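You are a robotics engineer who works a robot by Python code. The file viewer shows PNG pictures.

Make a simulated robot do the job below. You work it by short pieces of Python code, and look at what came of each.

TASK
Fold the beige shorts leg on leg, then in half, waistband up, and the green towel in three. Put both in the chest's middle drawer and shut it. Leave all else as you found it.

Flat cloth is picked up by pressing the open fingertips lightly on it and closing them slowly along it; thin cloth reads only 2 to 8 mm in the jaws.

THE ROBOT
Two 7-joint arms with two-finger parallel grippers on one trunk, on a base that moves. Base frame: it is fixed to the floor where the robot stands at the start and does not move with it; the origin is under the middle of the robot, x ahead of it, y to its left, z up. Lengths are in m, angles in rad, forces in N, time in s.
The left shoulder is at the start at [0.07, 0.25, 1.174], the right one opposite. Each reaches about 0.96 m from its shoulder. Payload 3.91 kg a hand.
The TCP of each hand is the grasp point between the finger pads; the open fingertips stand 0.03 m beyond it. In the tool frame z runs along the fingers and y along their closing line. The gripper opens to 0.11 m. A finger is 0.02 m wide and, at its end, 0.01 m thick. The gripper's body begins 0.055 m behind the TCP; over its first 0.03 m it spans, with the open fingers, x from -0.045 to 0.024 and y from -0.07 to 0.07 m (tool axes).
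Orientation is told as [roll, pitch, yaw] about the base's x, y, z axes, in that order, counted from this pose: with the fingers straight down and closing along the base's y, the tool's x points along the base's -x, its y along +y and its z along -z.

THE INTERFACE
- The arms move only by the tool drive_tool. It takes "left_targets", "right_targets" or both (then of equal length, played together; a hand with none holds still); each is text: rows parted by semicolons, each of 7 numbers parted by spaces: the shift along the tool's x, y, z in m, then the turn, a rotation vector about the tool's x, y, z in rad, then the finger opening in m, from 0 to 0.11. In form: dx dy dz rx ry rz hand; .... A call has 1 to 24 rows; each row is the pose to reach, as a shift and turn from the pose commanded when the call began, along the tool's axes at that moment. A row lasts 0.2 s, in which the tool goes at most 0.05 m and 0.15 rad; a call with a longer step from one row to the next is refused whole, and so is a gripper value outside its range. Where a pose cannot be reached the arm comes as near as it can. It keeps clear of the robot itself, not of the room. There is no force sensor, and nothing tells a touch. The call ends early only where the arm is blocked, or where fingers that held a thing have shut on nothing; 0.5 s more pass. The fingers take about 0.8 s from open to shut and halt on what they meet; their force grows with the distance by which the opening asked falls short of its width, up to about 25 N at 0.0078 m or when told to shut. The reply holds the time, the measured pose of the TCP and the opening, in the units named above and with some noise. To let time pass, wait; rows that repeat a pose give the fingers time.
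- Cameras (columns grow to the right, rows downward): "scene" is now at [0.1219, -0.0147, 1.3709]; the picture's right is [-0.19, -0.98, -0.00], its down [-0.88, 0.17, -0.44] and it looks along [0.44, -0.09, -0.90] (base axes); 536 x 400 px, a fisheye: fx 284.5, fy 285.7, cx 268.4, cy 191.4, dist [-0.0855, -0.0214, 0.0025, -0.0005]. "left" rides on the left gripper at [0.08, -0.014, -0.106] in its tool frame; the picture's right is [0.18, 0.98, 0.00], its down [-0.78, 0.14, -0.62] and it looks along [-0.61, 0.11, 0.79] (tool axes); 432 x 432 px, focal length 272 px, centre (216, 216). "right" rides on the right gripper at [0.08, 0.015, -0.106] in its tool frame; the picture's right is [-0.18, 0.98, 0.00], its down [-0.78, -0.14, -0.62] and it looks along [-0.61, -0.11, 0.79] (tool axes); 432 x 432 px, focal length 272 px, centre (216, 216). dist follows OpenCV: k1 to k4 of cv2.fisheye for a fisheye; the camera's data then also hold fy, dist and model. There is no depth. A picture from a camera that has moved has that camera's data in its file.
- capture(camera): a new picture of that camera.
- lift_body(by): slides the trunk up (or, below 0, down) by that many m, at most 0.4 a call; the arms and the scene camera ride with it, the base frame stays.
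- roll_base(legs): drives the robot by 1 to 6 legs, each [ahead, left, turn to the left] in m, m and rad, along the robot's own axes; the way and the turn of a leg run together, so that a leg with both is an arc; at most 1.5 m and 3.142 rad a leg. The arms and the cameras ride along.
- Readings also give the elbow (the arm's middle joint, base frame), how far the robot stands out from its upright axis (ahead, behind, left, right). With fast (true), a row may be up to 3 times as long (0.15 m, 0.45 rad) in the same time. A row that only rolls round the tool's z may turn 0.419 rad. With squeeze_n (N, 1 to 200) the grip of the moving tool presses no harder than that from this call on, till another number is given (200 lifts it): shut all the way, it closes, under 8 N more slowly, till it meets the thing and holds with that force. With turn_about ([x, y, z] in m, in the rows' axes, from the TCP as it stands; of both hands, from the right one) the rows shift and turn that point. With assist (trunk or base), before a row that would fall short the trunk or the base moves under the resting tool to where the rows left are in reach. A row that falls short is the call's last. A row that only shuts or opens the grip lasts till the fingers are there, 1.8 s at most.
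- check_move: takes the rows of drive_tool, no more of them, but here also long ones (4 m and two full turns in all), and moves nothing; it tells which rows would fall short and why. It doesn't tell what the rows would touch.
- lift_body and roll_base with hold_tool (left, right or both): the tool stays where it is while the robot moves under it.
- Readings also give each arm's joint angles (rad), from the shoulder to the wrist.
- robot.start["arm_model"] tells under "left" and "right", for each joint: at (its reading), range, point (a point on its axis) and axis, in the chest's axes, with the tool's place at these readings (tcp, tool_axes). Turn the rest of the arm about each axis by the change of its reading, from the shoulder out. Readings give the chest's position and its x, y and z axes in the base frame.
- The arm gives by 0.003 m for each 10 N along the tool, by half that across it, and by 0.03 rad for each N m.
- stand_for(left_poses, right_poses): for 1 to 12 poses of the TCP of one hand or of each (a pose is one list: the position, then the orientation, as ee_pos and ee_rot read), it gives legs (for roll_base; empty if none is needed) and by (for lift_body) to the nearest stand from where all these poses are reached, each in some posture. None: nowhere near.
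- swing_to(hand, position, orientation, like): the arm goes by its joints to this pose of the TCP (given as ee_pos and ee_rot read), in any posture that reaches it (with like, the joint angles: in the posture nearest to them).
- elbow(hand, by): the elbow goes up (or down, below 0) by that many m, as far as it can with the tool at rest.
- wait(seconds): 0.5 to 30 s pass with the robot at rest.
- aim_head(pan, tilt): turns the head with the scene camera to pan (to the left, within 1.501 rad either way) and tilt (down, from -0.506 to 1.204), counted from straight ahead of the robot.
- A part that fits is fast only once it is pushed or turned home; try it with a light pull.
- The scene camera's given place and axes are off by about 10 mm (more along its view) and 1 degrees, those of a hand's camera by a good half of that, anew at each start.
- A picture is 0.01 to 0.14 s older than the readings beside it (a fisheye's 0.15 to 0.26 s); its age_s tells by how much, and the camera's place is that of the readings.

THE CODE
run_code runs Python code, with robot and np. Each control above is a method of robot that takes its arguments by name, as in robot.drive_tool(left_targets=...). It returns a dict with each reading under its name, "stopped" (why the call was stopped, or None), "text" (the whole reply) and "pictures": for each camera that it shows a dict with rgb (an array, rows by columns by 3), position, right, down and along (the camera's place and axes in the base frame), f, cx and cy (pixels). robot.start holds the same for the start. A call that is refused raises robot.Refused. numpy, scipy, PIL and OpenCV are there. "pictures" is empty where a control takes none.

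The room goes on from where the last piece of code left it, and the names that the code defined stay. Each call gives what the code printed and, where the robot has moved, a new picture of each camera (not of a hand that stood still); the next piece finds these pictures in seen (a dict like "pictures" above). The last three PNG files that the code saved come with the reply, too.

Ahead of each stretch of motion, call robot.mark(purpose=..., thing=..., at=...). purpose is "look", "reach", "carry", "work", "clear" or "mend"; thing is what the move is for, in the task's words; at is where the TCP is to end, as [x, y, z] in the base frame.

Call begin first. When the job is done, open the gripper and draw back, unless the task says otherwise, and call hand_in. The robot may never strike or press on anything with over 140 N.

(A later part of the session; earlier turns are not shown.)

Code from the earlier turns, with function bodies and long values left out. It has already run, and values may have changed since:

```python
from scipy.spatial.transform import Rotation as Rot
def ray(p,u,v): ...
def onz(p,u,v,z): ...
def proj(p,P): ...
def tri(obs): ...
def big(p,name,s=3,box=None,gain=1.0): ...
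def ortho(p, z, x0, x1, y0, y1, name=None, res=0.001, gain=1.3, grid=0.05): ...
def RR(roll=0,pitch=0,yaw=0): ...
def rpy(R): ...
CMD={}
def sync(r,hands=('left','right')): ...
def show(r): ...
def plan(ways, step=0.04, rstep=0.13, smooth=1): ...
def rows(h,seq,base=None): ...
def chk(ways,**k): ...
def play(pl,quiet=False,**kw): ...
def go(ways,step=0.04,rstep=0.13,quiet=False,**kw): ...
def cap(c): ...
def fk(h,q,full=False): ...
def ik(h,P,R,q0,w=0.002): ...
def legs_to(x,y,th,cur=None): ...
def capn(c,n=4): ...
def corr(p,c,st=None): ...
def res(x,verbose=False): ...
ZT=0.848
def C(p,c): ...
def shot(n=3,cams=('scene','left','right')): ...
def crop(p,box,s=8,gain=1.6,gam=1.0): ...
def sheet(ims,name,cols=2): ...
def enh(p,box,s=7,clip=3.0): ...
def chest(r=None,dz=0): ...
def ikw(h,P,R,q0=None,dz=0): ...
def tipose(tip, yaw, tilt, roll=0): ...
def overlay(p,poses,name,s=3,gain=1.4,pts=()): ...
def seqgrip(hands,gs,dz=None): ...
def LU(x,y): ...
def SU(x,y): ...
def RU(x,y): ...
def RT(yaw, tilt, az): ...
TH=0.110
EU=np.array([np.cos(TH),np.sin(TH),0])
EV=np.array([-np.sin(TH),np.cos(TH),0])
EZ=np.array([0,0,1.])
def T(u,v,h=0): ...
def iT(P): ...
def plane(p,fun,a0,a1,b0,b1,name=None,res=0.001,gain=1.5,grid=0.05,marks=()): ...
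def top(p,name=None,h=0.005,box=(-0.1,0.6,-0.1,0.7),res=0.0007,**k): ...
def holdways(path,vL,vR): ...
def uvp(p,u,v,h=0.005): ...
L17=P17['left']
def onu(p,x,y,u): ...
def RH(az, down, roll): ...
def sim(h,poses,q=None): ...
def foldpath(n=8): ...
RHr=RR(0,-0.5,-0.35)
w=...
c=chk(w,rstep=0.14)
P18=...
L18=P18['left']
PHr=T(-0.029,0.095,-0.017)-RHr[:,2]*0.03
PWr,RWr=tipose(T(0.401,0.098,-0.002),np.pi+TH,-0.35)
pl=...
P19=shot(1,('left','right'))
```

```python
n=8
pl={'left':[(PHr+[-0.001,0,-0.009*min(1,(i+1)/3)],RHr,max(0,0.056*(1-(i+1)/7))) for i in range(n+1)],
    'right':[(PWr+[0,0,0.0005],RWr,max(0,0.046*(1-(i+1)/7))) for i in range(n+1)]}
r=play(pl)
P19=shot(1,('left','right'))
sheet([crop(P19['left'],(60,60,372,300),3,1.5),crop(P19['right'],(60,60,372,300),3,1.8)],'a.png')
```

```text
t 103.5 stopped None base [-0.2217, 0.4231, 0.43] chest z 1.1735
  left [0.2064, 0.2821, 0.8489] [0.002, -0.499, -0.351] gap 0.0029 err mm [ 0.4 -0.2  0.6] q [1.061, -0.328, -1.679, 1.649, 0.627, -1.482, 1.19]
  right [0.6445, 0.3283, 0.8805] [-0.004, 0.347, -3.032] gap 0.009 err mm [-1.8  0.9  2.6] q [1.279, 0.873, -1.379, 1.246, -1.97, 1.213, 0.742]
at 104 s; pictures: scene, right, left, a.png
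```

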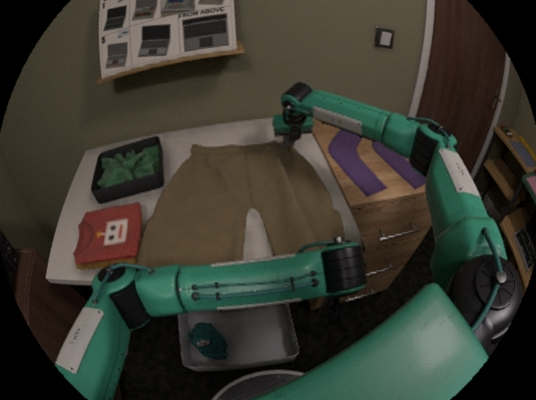

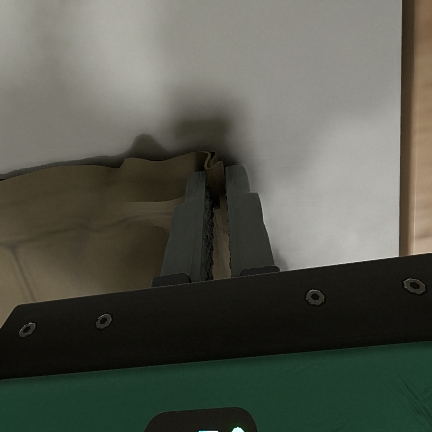

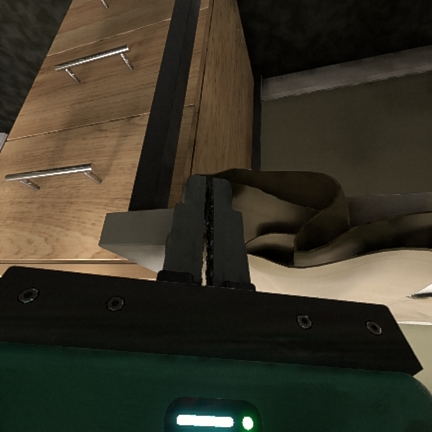

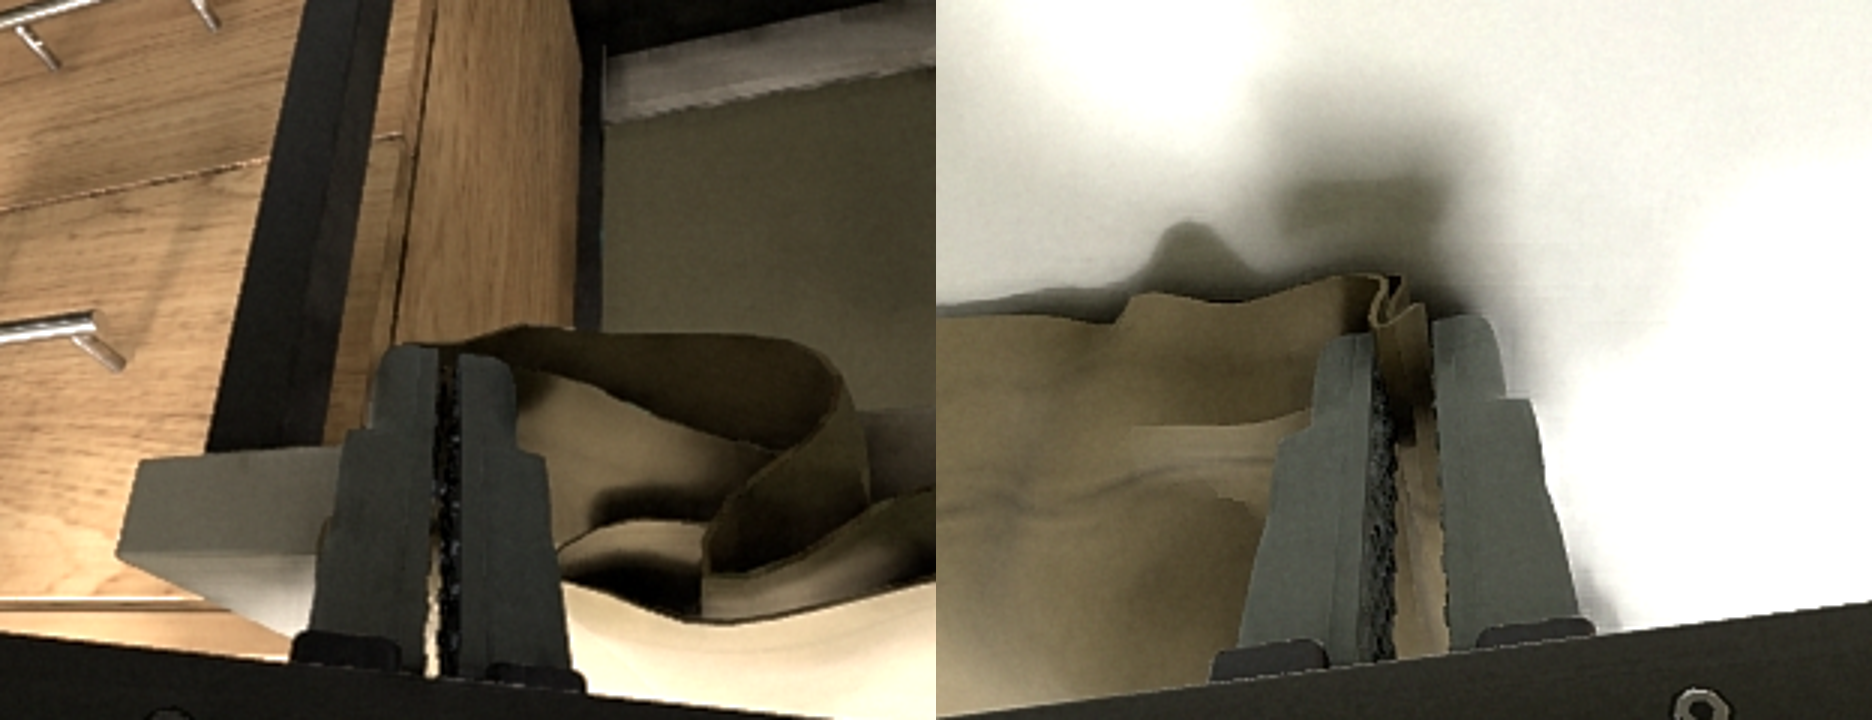

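```python
def foldpose(s):
    a=np.pi*s; sn=max(0,np.sin(a))
    Rr=RR(0,0.35+0.13*s,np.pi+TH+0.1*s)
    qr=np.array([0.410+0.012*s,0.246-0.148*np.cos(a),0.003+0.125*sn**0.85+0.025*s])
    ql=np.array([0,0.312-0.217*np.cos(a),-0.026+0.07*s+0.255*sn**0.8])
    ql[0]=qr[0]-np.sqrt(min(0.438,0.438-0.03*s*(s<0.3)-0.009*(s>=0.3))**2-(ql[1]-qr[1])**2-(ql[2]-qr[2])**2)
    Rl=Rot.from_rotvec(-EU*0.5*s**2).as_matrix()@RR(0,-0.5,-0.35+0.4*s)
    return (T(*ql)-Rl[:,2]*0.03,Rl),(T(*qr)-Rr[:,2]*0.03,Rr),ql,qr
ss=[0.04,0.1,0.18,0.27,0.36,0.45,0.55,0.64,0.73,0.82,0.9,0.96,1.0]
F=[foldpose(s) for s in ss]
for f in F: print(f[2],f[3])
c=chk({'left':[f[0] for f in F],'right':[f[1] for f in F]},step=0.03)
robot.mark(purpose="work",thing="beige shorts",at=[float(x) for x in F[-1][0][0]])
if 'short' not in c['text']:
    r=go({'left':[f[0] for f in F[:10]],'right':[f[1] for f in F[:10]]},step=0.027)
    P20=shot(1); big(P20['scene'],'s.png',3,gain=1.6); sheet([crop(P20['left'],(0,0,432,300),2,1.2),crop(P20['right'],(0,0,432,300),2,1.4)],'b.png')
```

```text
[-0.0263  0.0967  0.0252] [0.4105 0.0992 0.0254]
[-0.0228  0.1056  0.0807] [0.4112 0.1052 0.0516]
[-0.0161  0.1288  0.1414] [0.4122 0.121  0.081 ]
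[-0.0071  0.1685  0.1955] [0.4132 0.1481 0.1076]
[0.0007 0.2196 0.2346] [0.4143 0.183  0.1268]
[0.0073 0.2781 0.258 ] [0.4154 0.2228 0.1379]
[0.0133 0.3459 0.265 ] [0.4166 0.2692 0.1404]
[0.0171 0.4044 0.2542] [0.4177 0.309  0.1338]
[0.019  0.4555 0.2277] [0.4188 0.3439 0.1191]
[0.019  0.4952 0.1862] [0.4198 0.371  0.097 ]
[0.0177 0.5184 0.1367] [0.4208 0.3868 0.0716]
[0.0162 0.5273 0.0896] [0.4215 0.3928 0.0484]
[0.0151 0.529  0.044 ] [0.422 0.394 0.028]
26 rows: every row is in reach
t 108.9 stopped None base [-0.2217, 0.4231, 0.43] chest z 1.1736
  left [0.2091, 0.6891, 1.0579] [-0.382, -0.518, 0.164] gap 0.0029 err mm [ 0.1 -0.2 -0.5] q [1.15, 0.644, -0.969, 2.213, 1.201, -1.464, 1.018]
  right [0.6221, 0.599, 0.9734] [0.004, 0.454, -2.953] gap 0.009 err mm [-1.3  0.6  1.4] q [1.457, 0.379, -1.412, 1.023, -2.082, 1.328, 0.916]
at 109 s; pictures: scene, right, left, s.png, b.png
```

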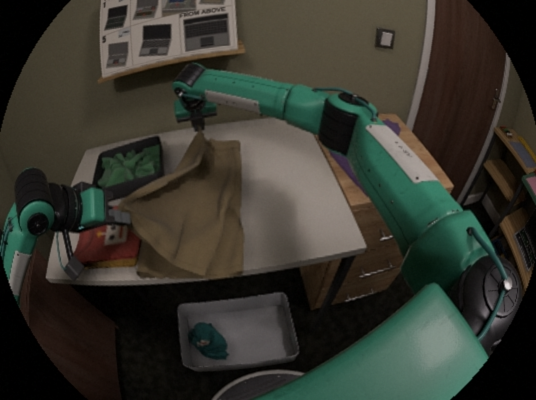

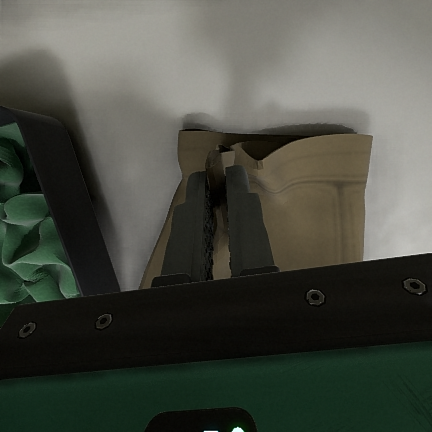

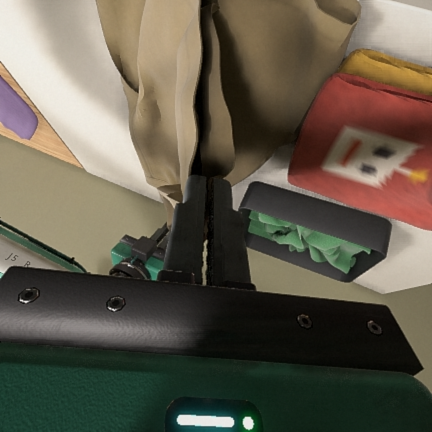

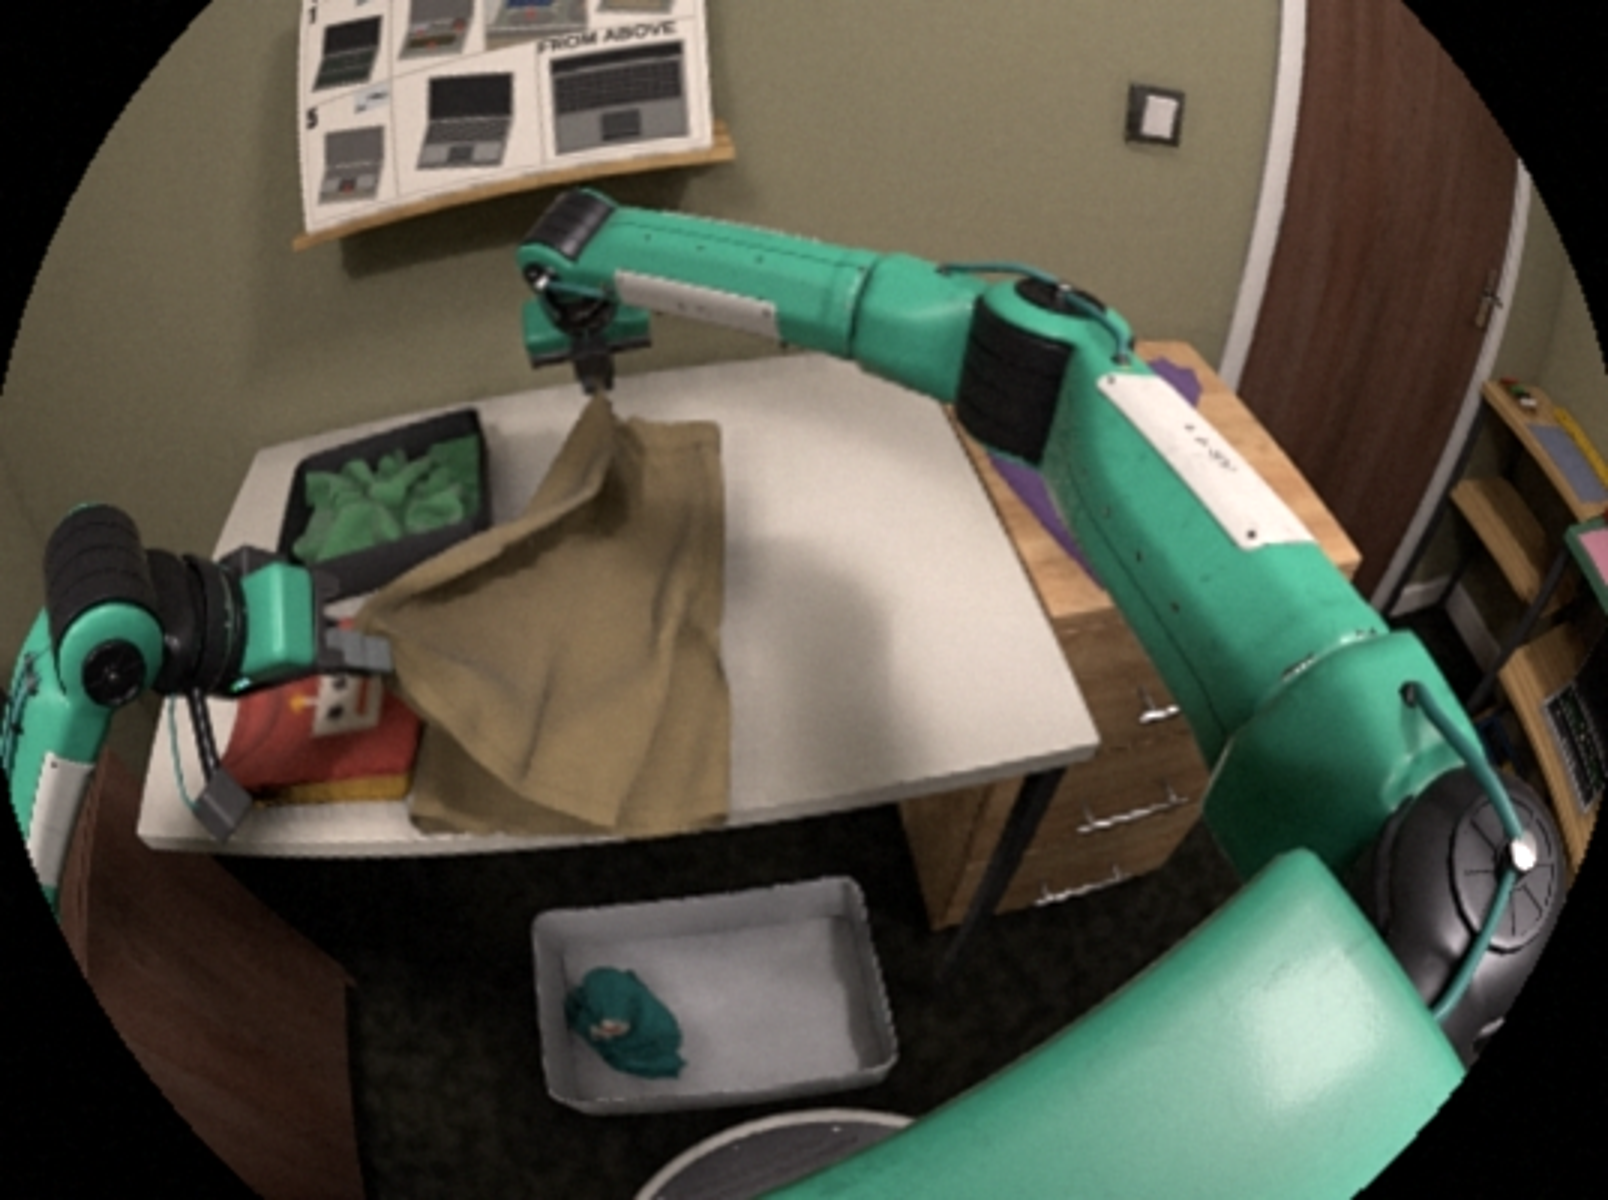

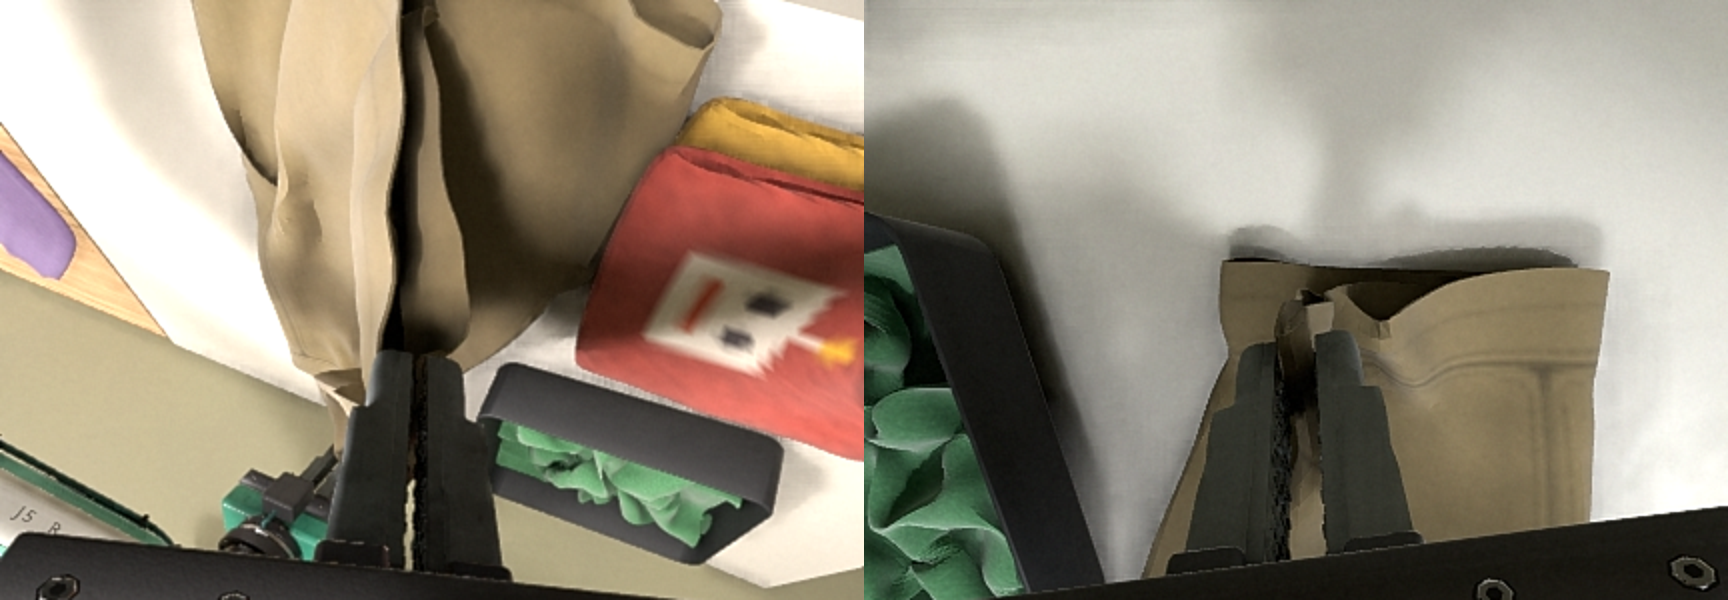

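```python
P20=shot(4)
top(P20['scene'],'a.png',box=(-0.06,0.52,0.1,0.66),res=0.0006,gain=1.8)
print(iT(onz(P20['right'],(1222-864)/2,262/2,ZT+0.012)),iT(onz(P20['right'],(1608-864)/2,270/2,ZT+0.02)),iT(onz(P20['left'],720/2,35/2,ZT+0.012)))
```

```text
[0.4589 0.4091 0.012 ] [0.4389 0.2561 0.02  ] [0.0064 0.5424 0.012 ]
at 109 s; pictures: a.png
```

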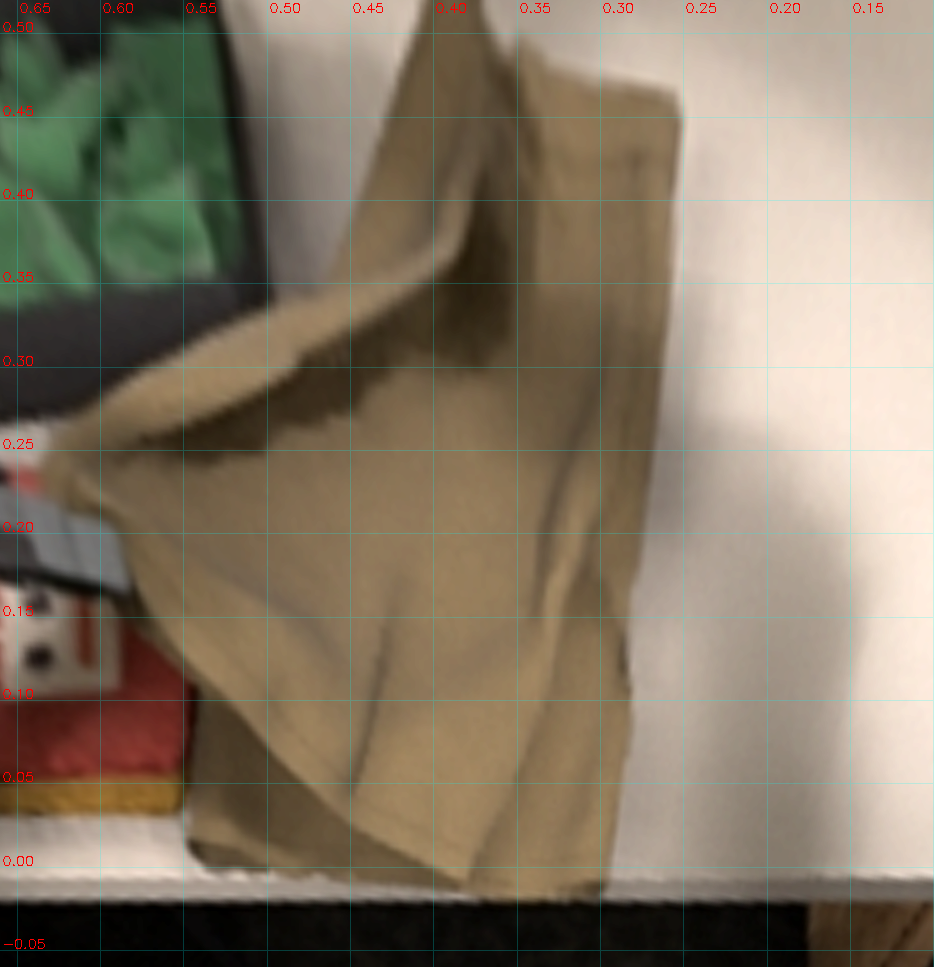

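```python
def two(ql,rl,qr):
    Rl=Rot.from_rotvec(-EU*rl).as_matrix()@RR(0,-0.5,-0.02); Rr=RR(0,0.46,np.pi+TH+0.08)
    print(round(np.linalg.norm(np.array(ql)-qr),3),end=' ')
    return (T(*ql)-Rl[:,2]*0.03,Rl),(T(*qr)-Rr[:,2]*0.03,Rr)
F=[two((0.018,0.44,0.235),0.25,(0.42,0.35,0.115)),two((0.015,0.36,0.262),0.1,(0.42,0.315,0.13)),two((0.012,0.275,0.258),0.0,(0.42,0.285,0.135)),two((0.008,0.275,0.225),0.0,(0.42,0.285,0.13)),two((0.006,0.32,0.205),0.1,(0.42,0.305,0.12))]
w={'left':[f[0] for f in F],'right':[f[1] for f in F]}
robot.mark(purpose="mend",thing="beige shorts",at=[float(x) for x in F[-1][0][0]])
c=chk(w,step=0.025)
if 'short' not in c['text']:
    r=go(w,step=0.025)
    P21=shot(2); big(P21['scene'],'s.png',3,gain=1.6); sheet([crop(P21['left'],(0,0,432,300),2,1.2),crop(P21['right'],(0,0,432,300),2,1.4)],'b.png'); top(P21['scene'],'a.png',box=(-0.06,0.52,0.1,0.66),res=0.0007,gain=1.8)
```

```text
0.429 0.428 0.426 0.423 0.423 14 rows: every row is in reach
t 112.5 stopped None base [-0.2217, 0.4231, 0.43] chest z 1.1725
  left [0.2153, 0.5081, 1.0792] [-0.11, -0.51, 0.033] gap 0.0029 err mm [-0.7  0.4  0.2] q [1.527, 0.145, -1.325, 2.094, 1.145, -1.651, 1.438]
  right [0.6287, 0.5328, 0.996] [0.005, 0.461, -2.951] gap 0.009 err mm [-2.  -0.   1.1] q [1.471, 0.538, -1.391, 1.175, -2.061, 1.358, 0.894]
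at 113 s; pictures: scene, right, left, s.png, b.png, a.png
```

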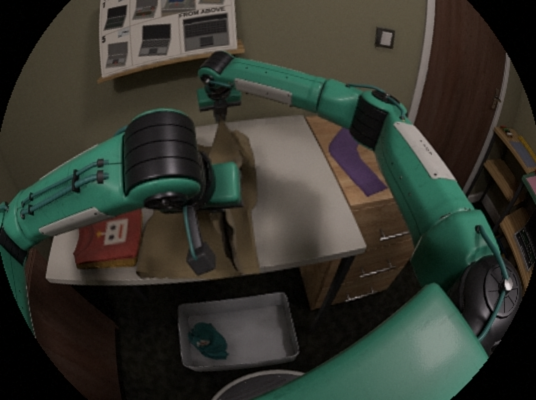

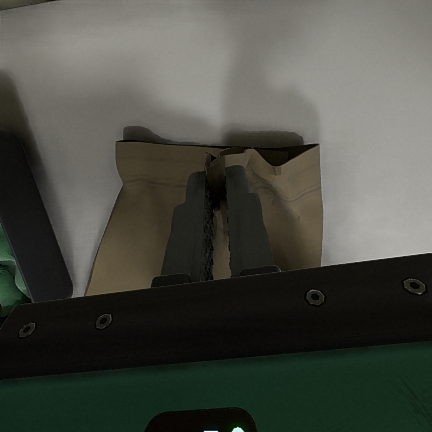

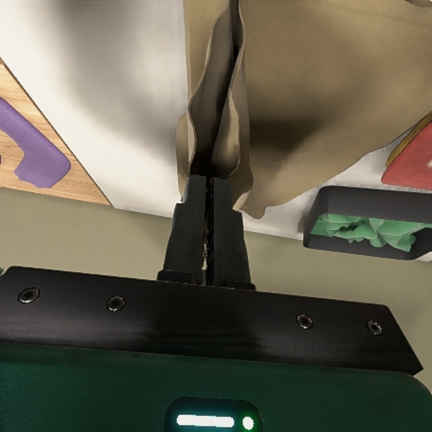

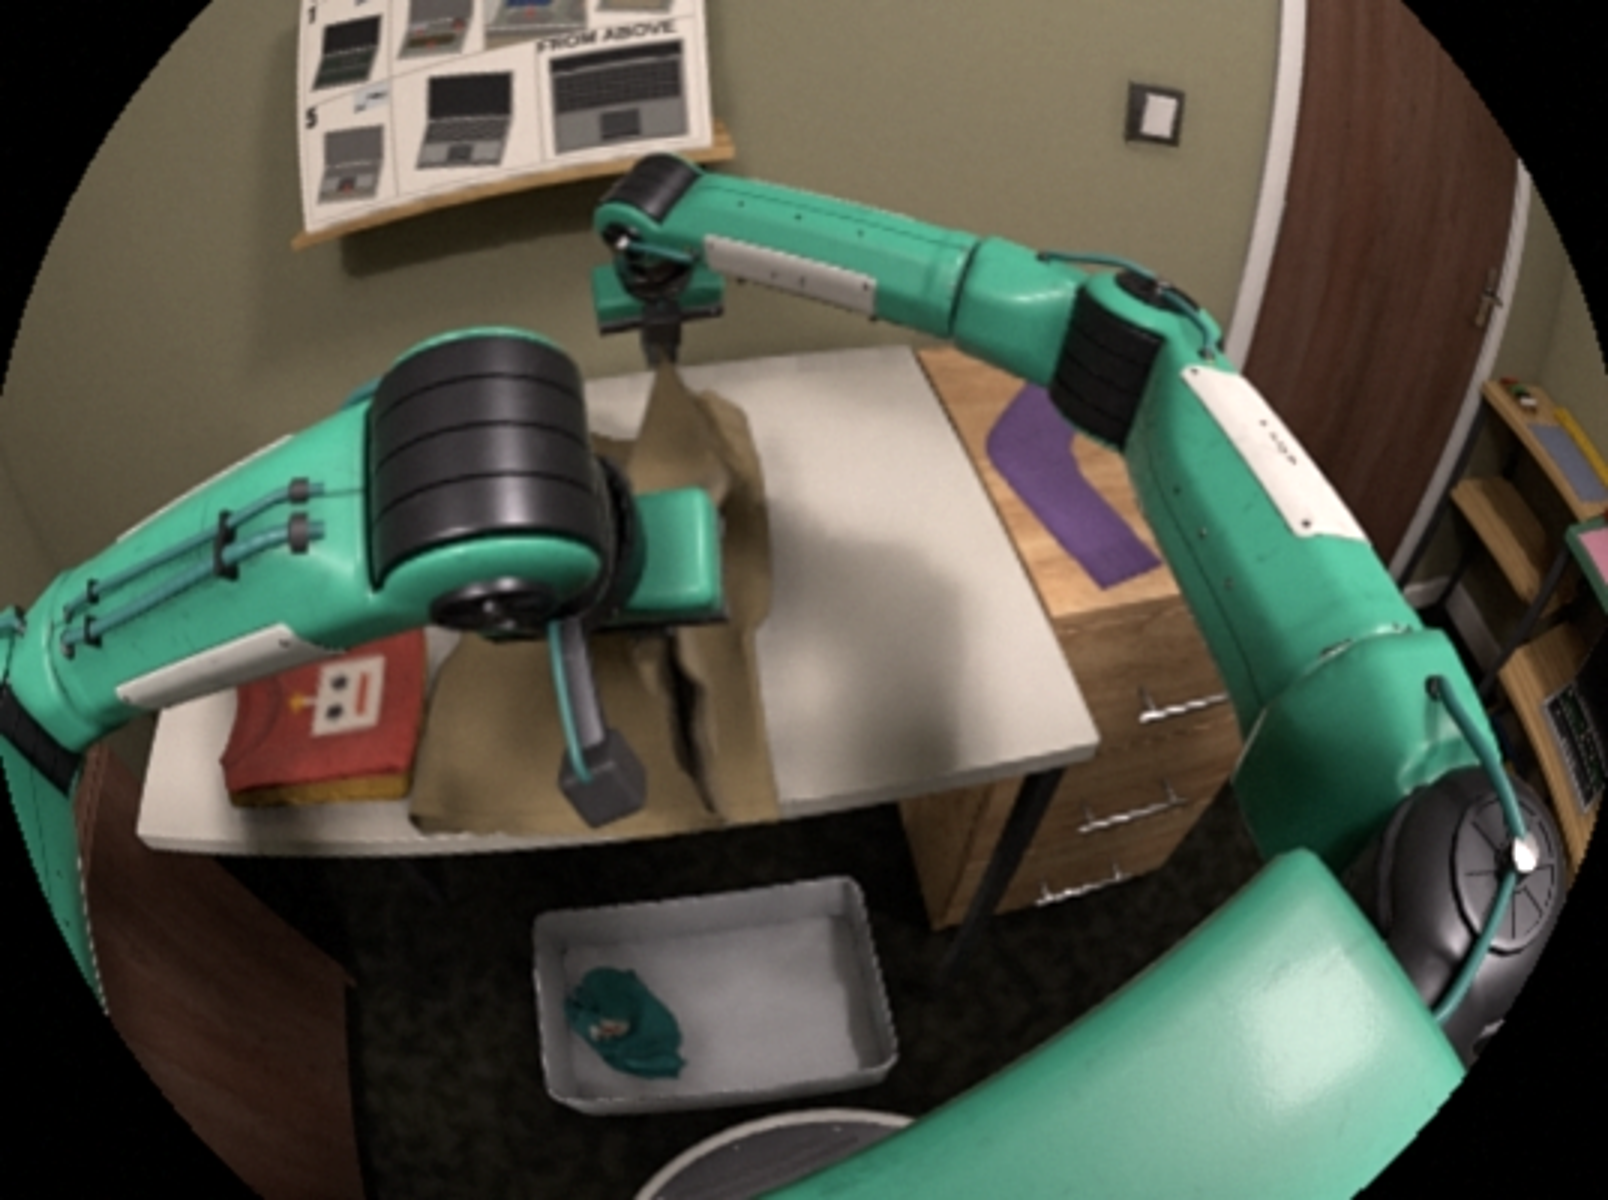

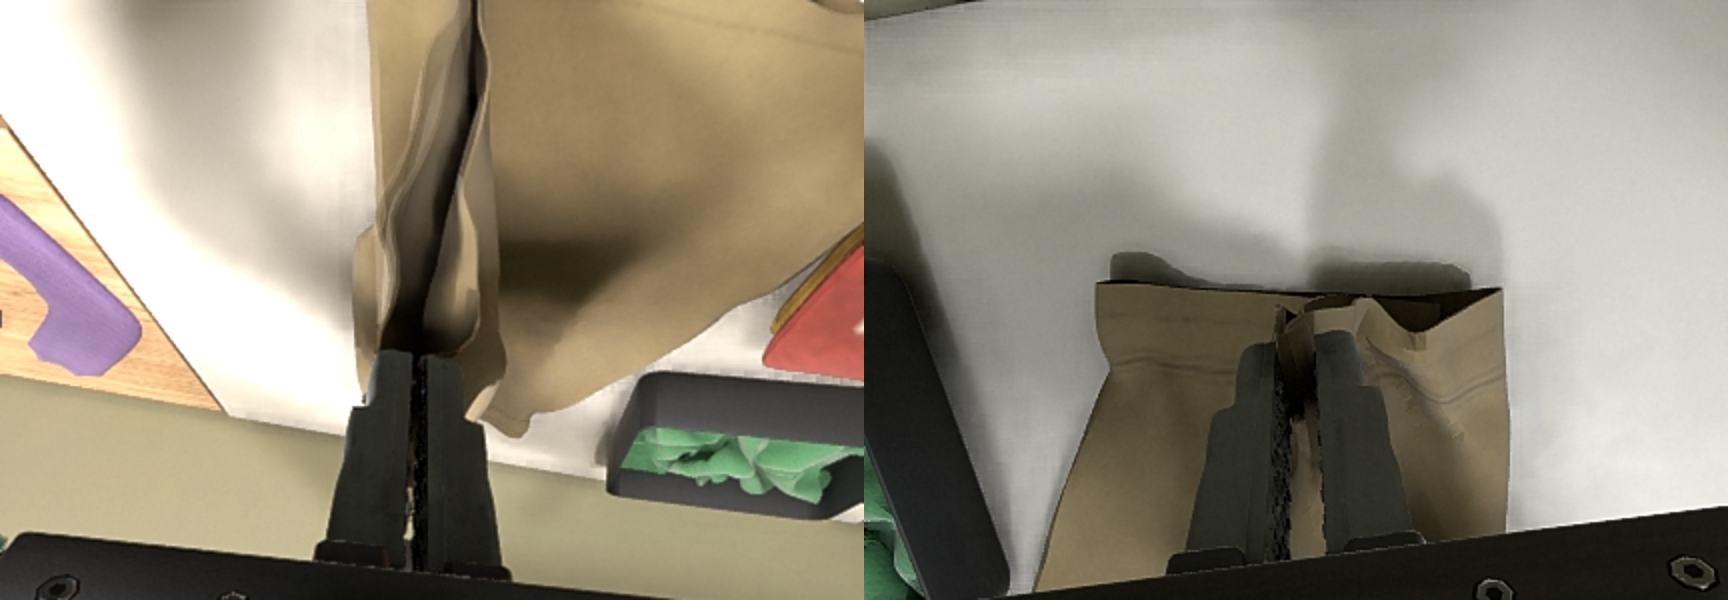

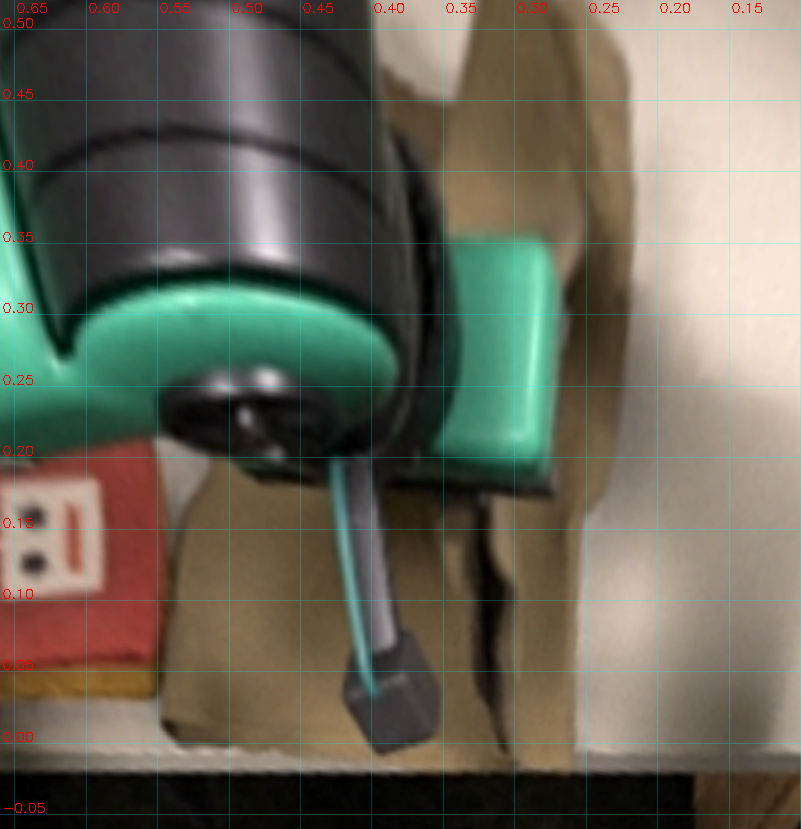

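```python
F=[two((0.008,0.385,0.18),0.2,(0.421,0.33,0.105)),two((0.012,0.45,0.14),0.3,(0.423,0.355,0.082)),two((0.016,0.50,0.09),0.4,(0.426,0.376,0.055)),two((0.02,0.532,0.042),0.5,(0.43,0.388,0.028))]
w={'left':[f[0] for f in F],'right':[f[1] for f in F]}
robot.mark(purpose="work",thing="beige shorts",at=[float(x) for x in F[-1][0][0]])
c=chk(w,step=0.025)
if 'short' not in c['text']:
    r=go(w,step=0.022)
    P22=shot(2); sheet([crop(P22['left'],(0,0,432,300),2,1.2),crop(P22['right'],(0,0,432,300),2,1.4)],'b.png'); top(P22['scene'],'a.png',box=(-0.06,0.52,0.1,0.66),res=0.0006,gain=1.8)
```

```text
0.423 0.426 0.43 0.435 12 rows: every row is in reach
t 117.2 stopped None base [-0.2217, 0.4231, 0.43] chest z 1.1722
  left [0.2056, 0.7298, 0.912] [-0.572, -0.496, 0.26] gap 0.0029 err mm [ 0.1  0.1 -0.2] q [1.035, 0.881, -1.283, 2.131, 1.145, -0.894, 0.887]
  right [0.6304, 0.6167, 0.9047] [0.005, 0.462, -2.951] gap 0.009 err mm [-1.1  0.3  1.8] q [1.379, 0.305, -1.433, 0.894, -2.126, 1.215, 0.902]
at 117 s; pictures: scene, right, left, b.png, a.png
```

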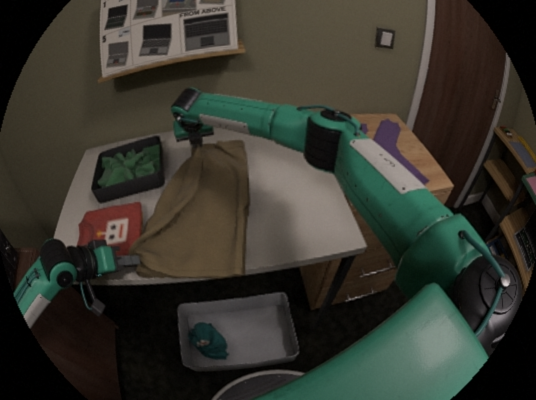

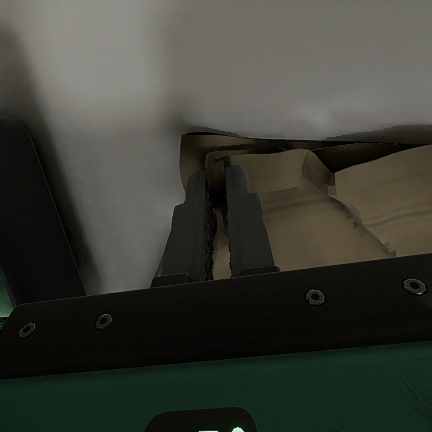

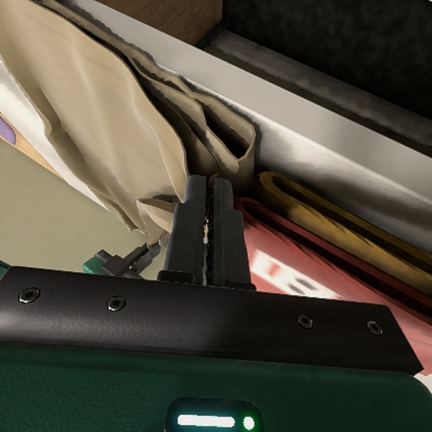

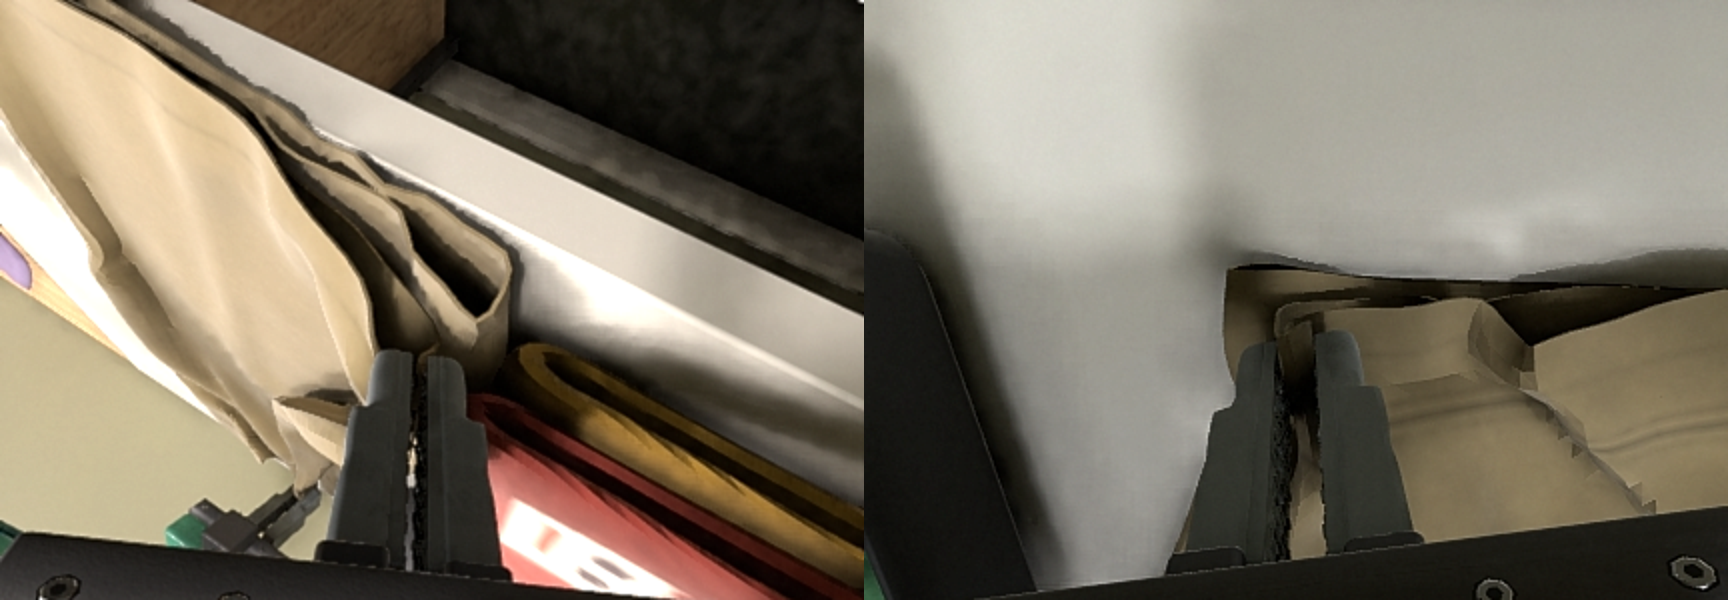

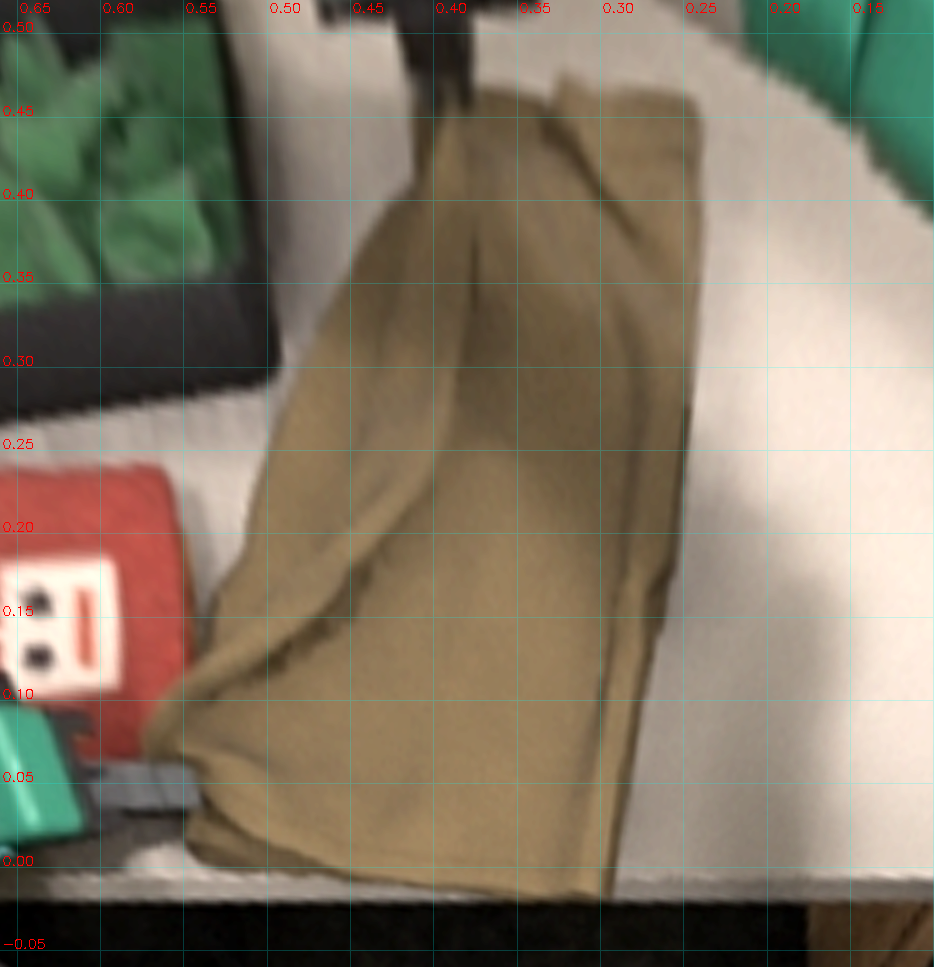

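```python
pL,RL,_=CMD['left']; pR,RRt,_=CMD['right']
pl={'left':[],'right':[]}
for g,dv,dh in((0.014,0.002,0.0),(0.03,0.006,0.005),(0.04,0.014,0.016),(0.04,0.022,0.035),(0.04,0.026,0.06),(0.045,0.026,0.09)):
    pl['left'].append((pL+dv*EV+dh*EZ-dv*EU*0.6,RL,g)); pl['right'].append((pR+dv*EV*0.8+dh*EZ,RRt,g))
pl['left'].append((pL+0.02*EV+0.12*EZ-0.02*EU,RL,0.045)); pl['right'].append((pR+0.01*EV+0.12*EZ-0.02*EU,RRt,0.045))
robot.mark(purpose="clear",thing="beige shorts",at=[float(x) for x in pl['left'][-1][0]])
r=play(pl)
P23=shot(3); sheet([crop(P23['left'],(0,0,432,300),2,1.2),crop(P23['right'],(0,0,432,300),2,1.4)],'b.png'); top(P23['scene'],'a.png',box=(-0.06,0.52,0.1,0.66),res=0.0006,gain=1.8)
```

```text
t 119.8 stopped None base [-0.2217, 0.4231, 0.43] chest z 1.1729
  left [0.1831, 0.7468, 1.0326] [-0.576, -0.492, 0.263] gap 0.0449 err mm [-0.4 -0.6  0.4] q [1.227, 0.963, -1.164, 2.231, 1.405, -1.049, 0.911]
  right [0.6089, 0.6235, 1.0244] [0.007, 0.461, -2.95] gap 0.0449 err mm [-1.7 -0.7  1.5] q [1.522, 0.337, -1.393, 1.021, -2.068, 1.407, 0.929]
at 120 s; pictures: scene, right, left, b.png, a.png
```

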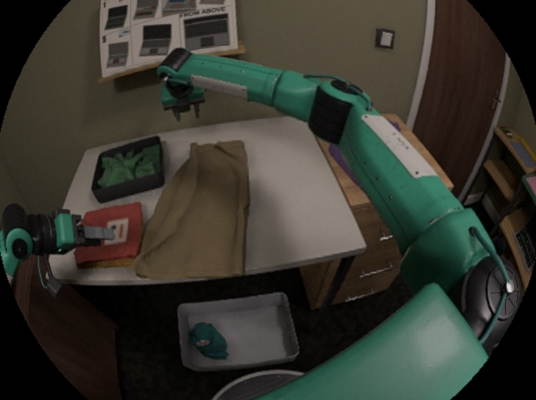

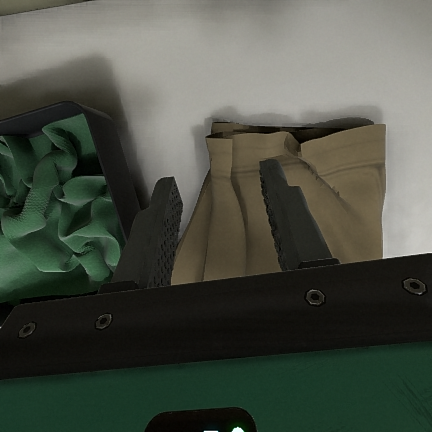

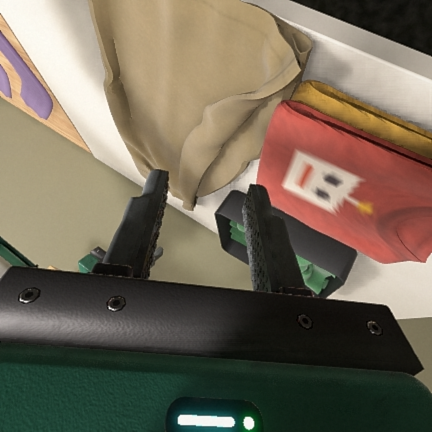

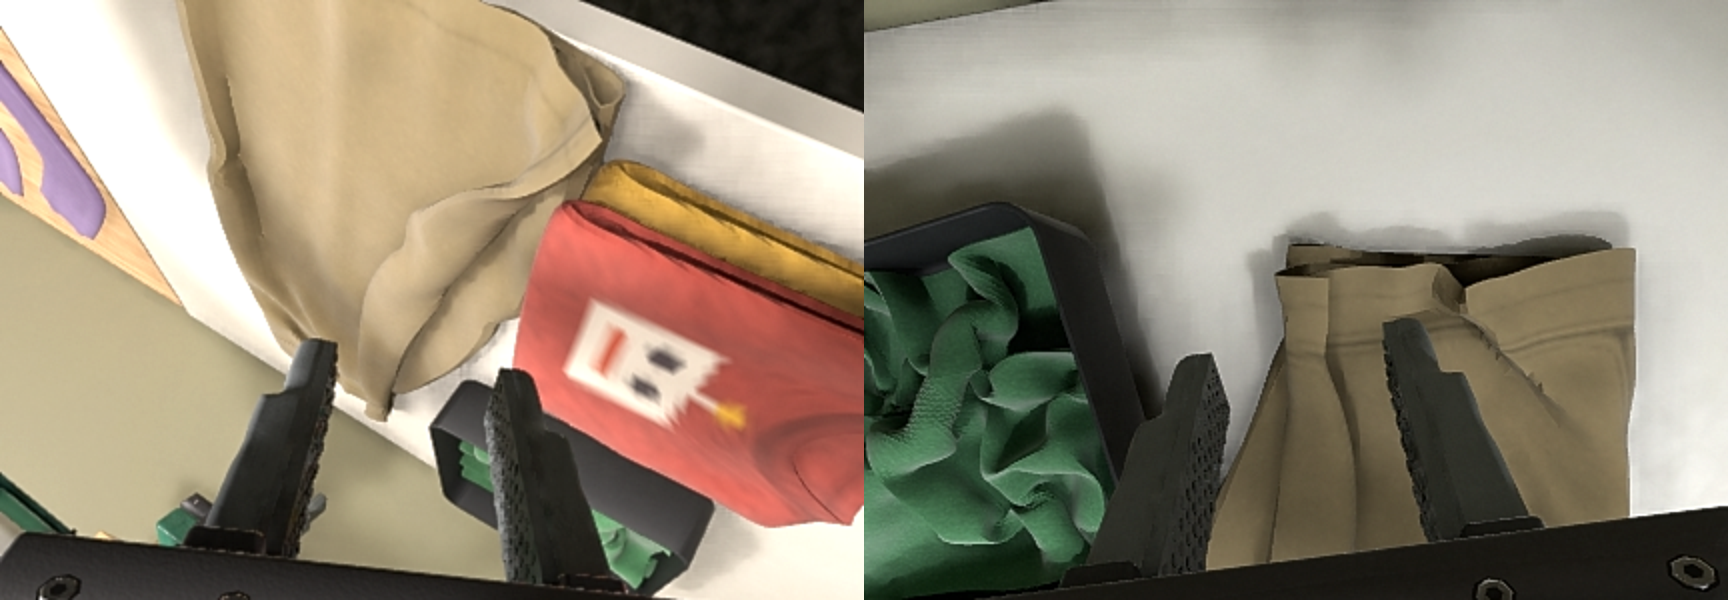

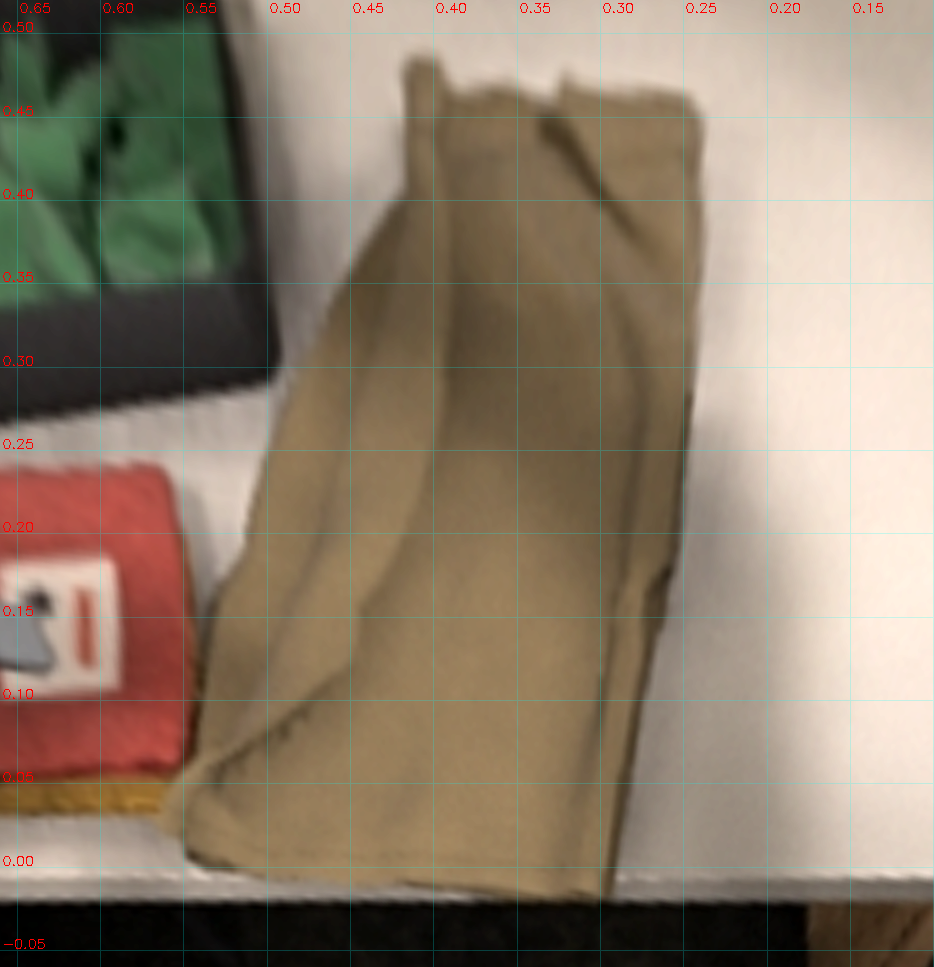

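```python
S23,L23,R23=P23['scene'],P23['left'],P23['right']
for nm,a,b in(('notch1',(412,212),(0.123,0.448)),('notch2',(405,250),(0.155,0.443)),('crotch',(215,170),(0.175,0.26)),('hemc',(600,140),(0.028,0.565))):
    X,e=tri([(L23,a[0]/2,a[1]/2),uvp(S23,*b)]); print(nm,iT(X),e)
for nm,a,b in(('Wtop',(1277,270),(0.482,0.417)),('Wtop2',(1328,278),(0.483,0.395)),('Wfold',(1633,249),(0.458,0.24))):
    X,e=tri([(R23,(a[0]-864)/2,a[1]/2),uvp(S23,*b)]); print(nm,iT(X),e)
enh(L23,(70,0,330,220),5).save('l.png')
```

```text
notch1 [0.1175 0.446  0.011 ] [array([-0.1,  0.5]), array([0.1, 0.2])]
notch2 [0.1495 0.4413 0.0131] [array([ 0.1, -0.9]), array([-0.2, -0.4])]
crotch [0.1707 0.2613 0.0142] [array([-0.1, -2.1]), array([-0.5, -1.1])]
hemc [0.0079 0.5496 0.0332] [array([-1.1,  3.3]), array([0.3, 1. ])]
Wtop [0.4469 0.4126 0.0291] [array([ 1.3, -0.3]), array([-0.4,  0. ])]
Wtop2 [0.4402 0.3895 0.0343] [array([ 0.2, -0. ]), array([-0.1,  0. ])]
Wfold [0.4401 0.2425 0.0167] [array([ 1.8, -0.7]), array([-0.4,  0.3])]
at 120 s; pictures: l.png
```

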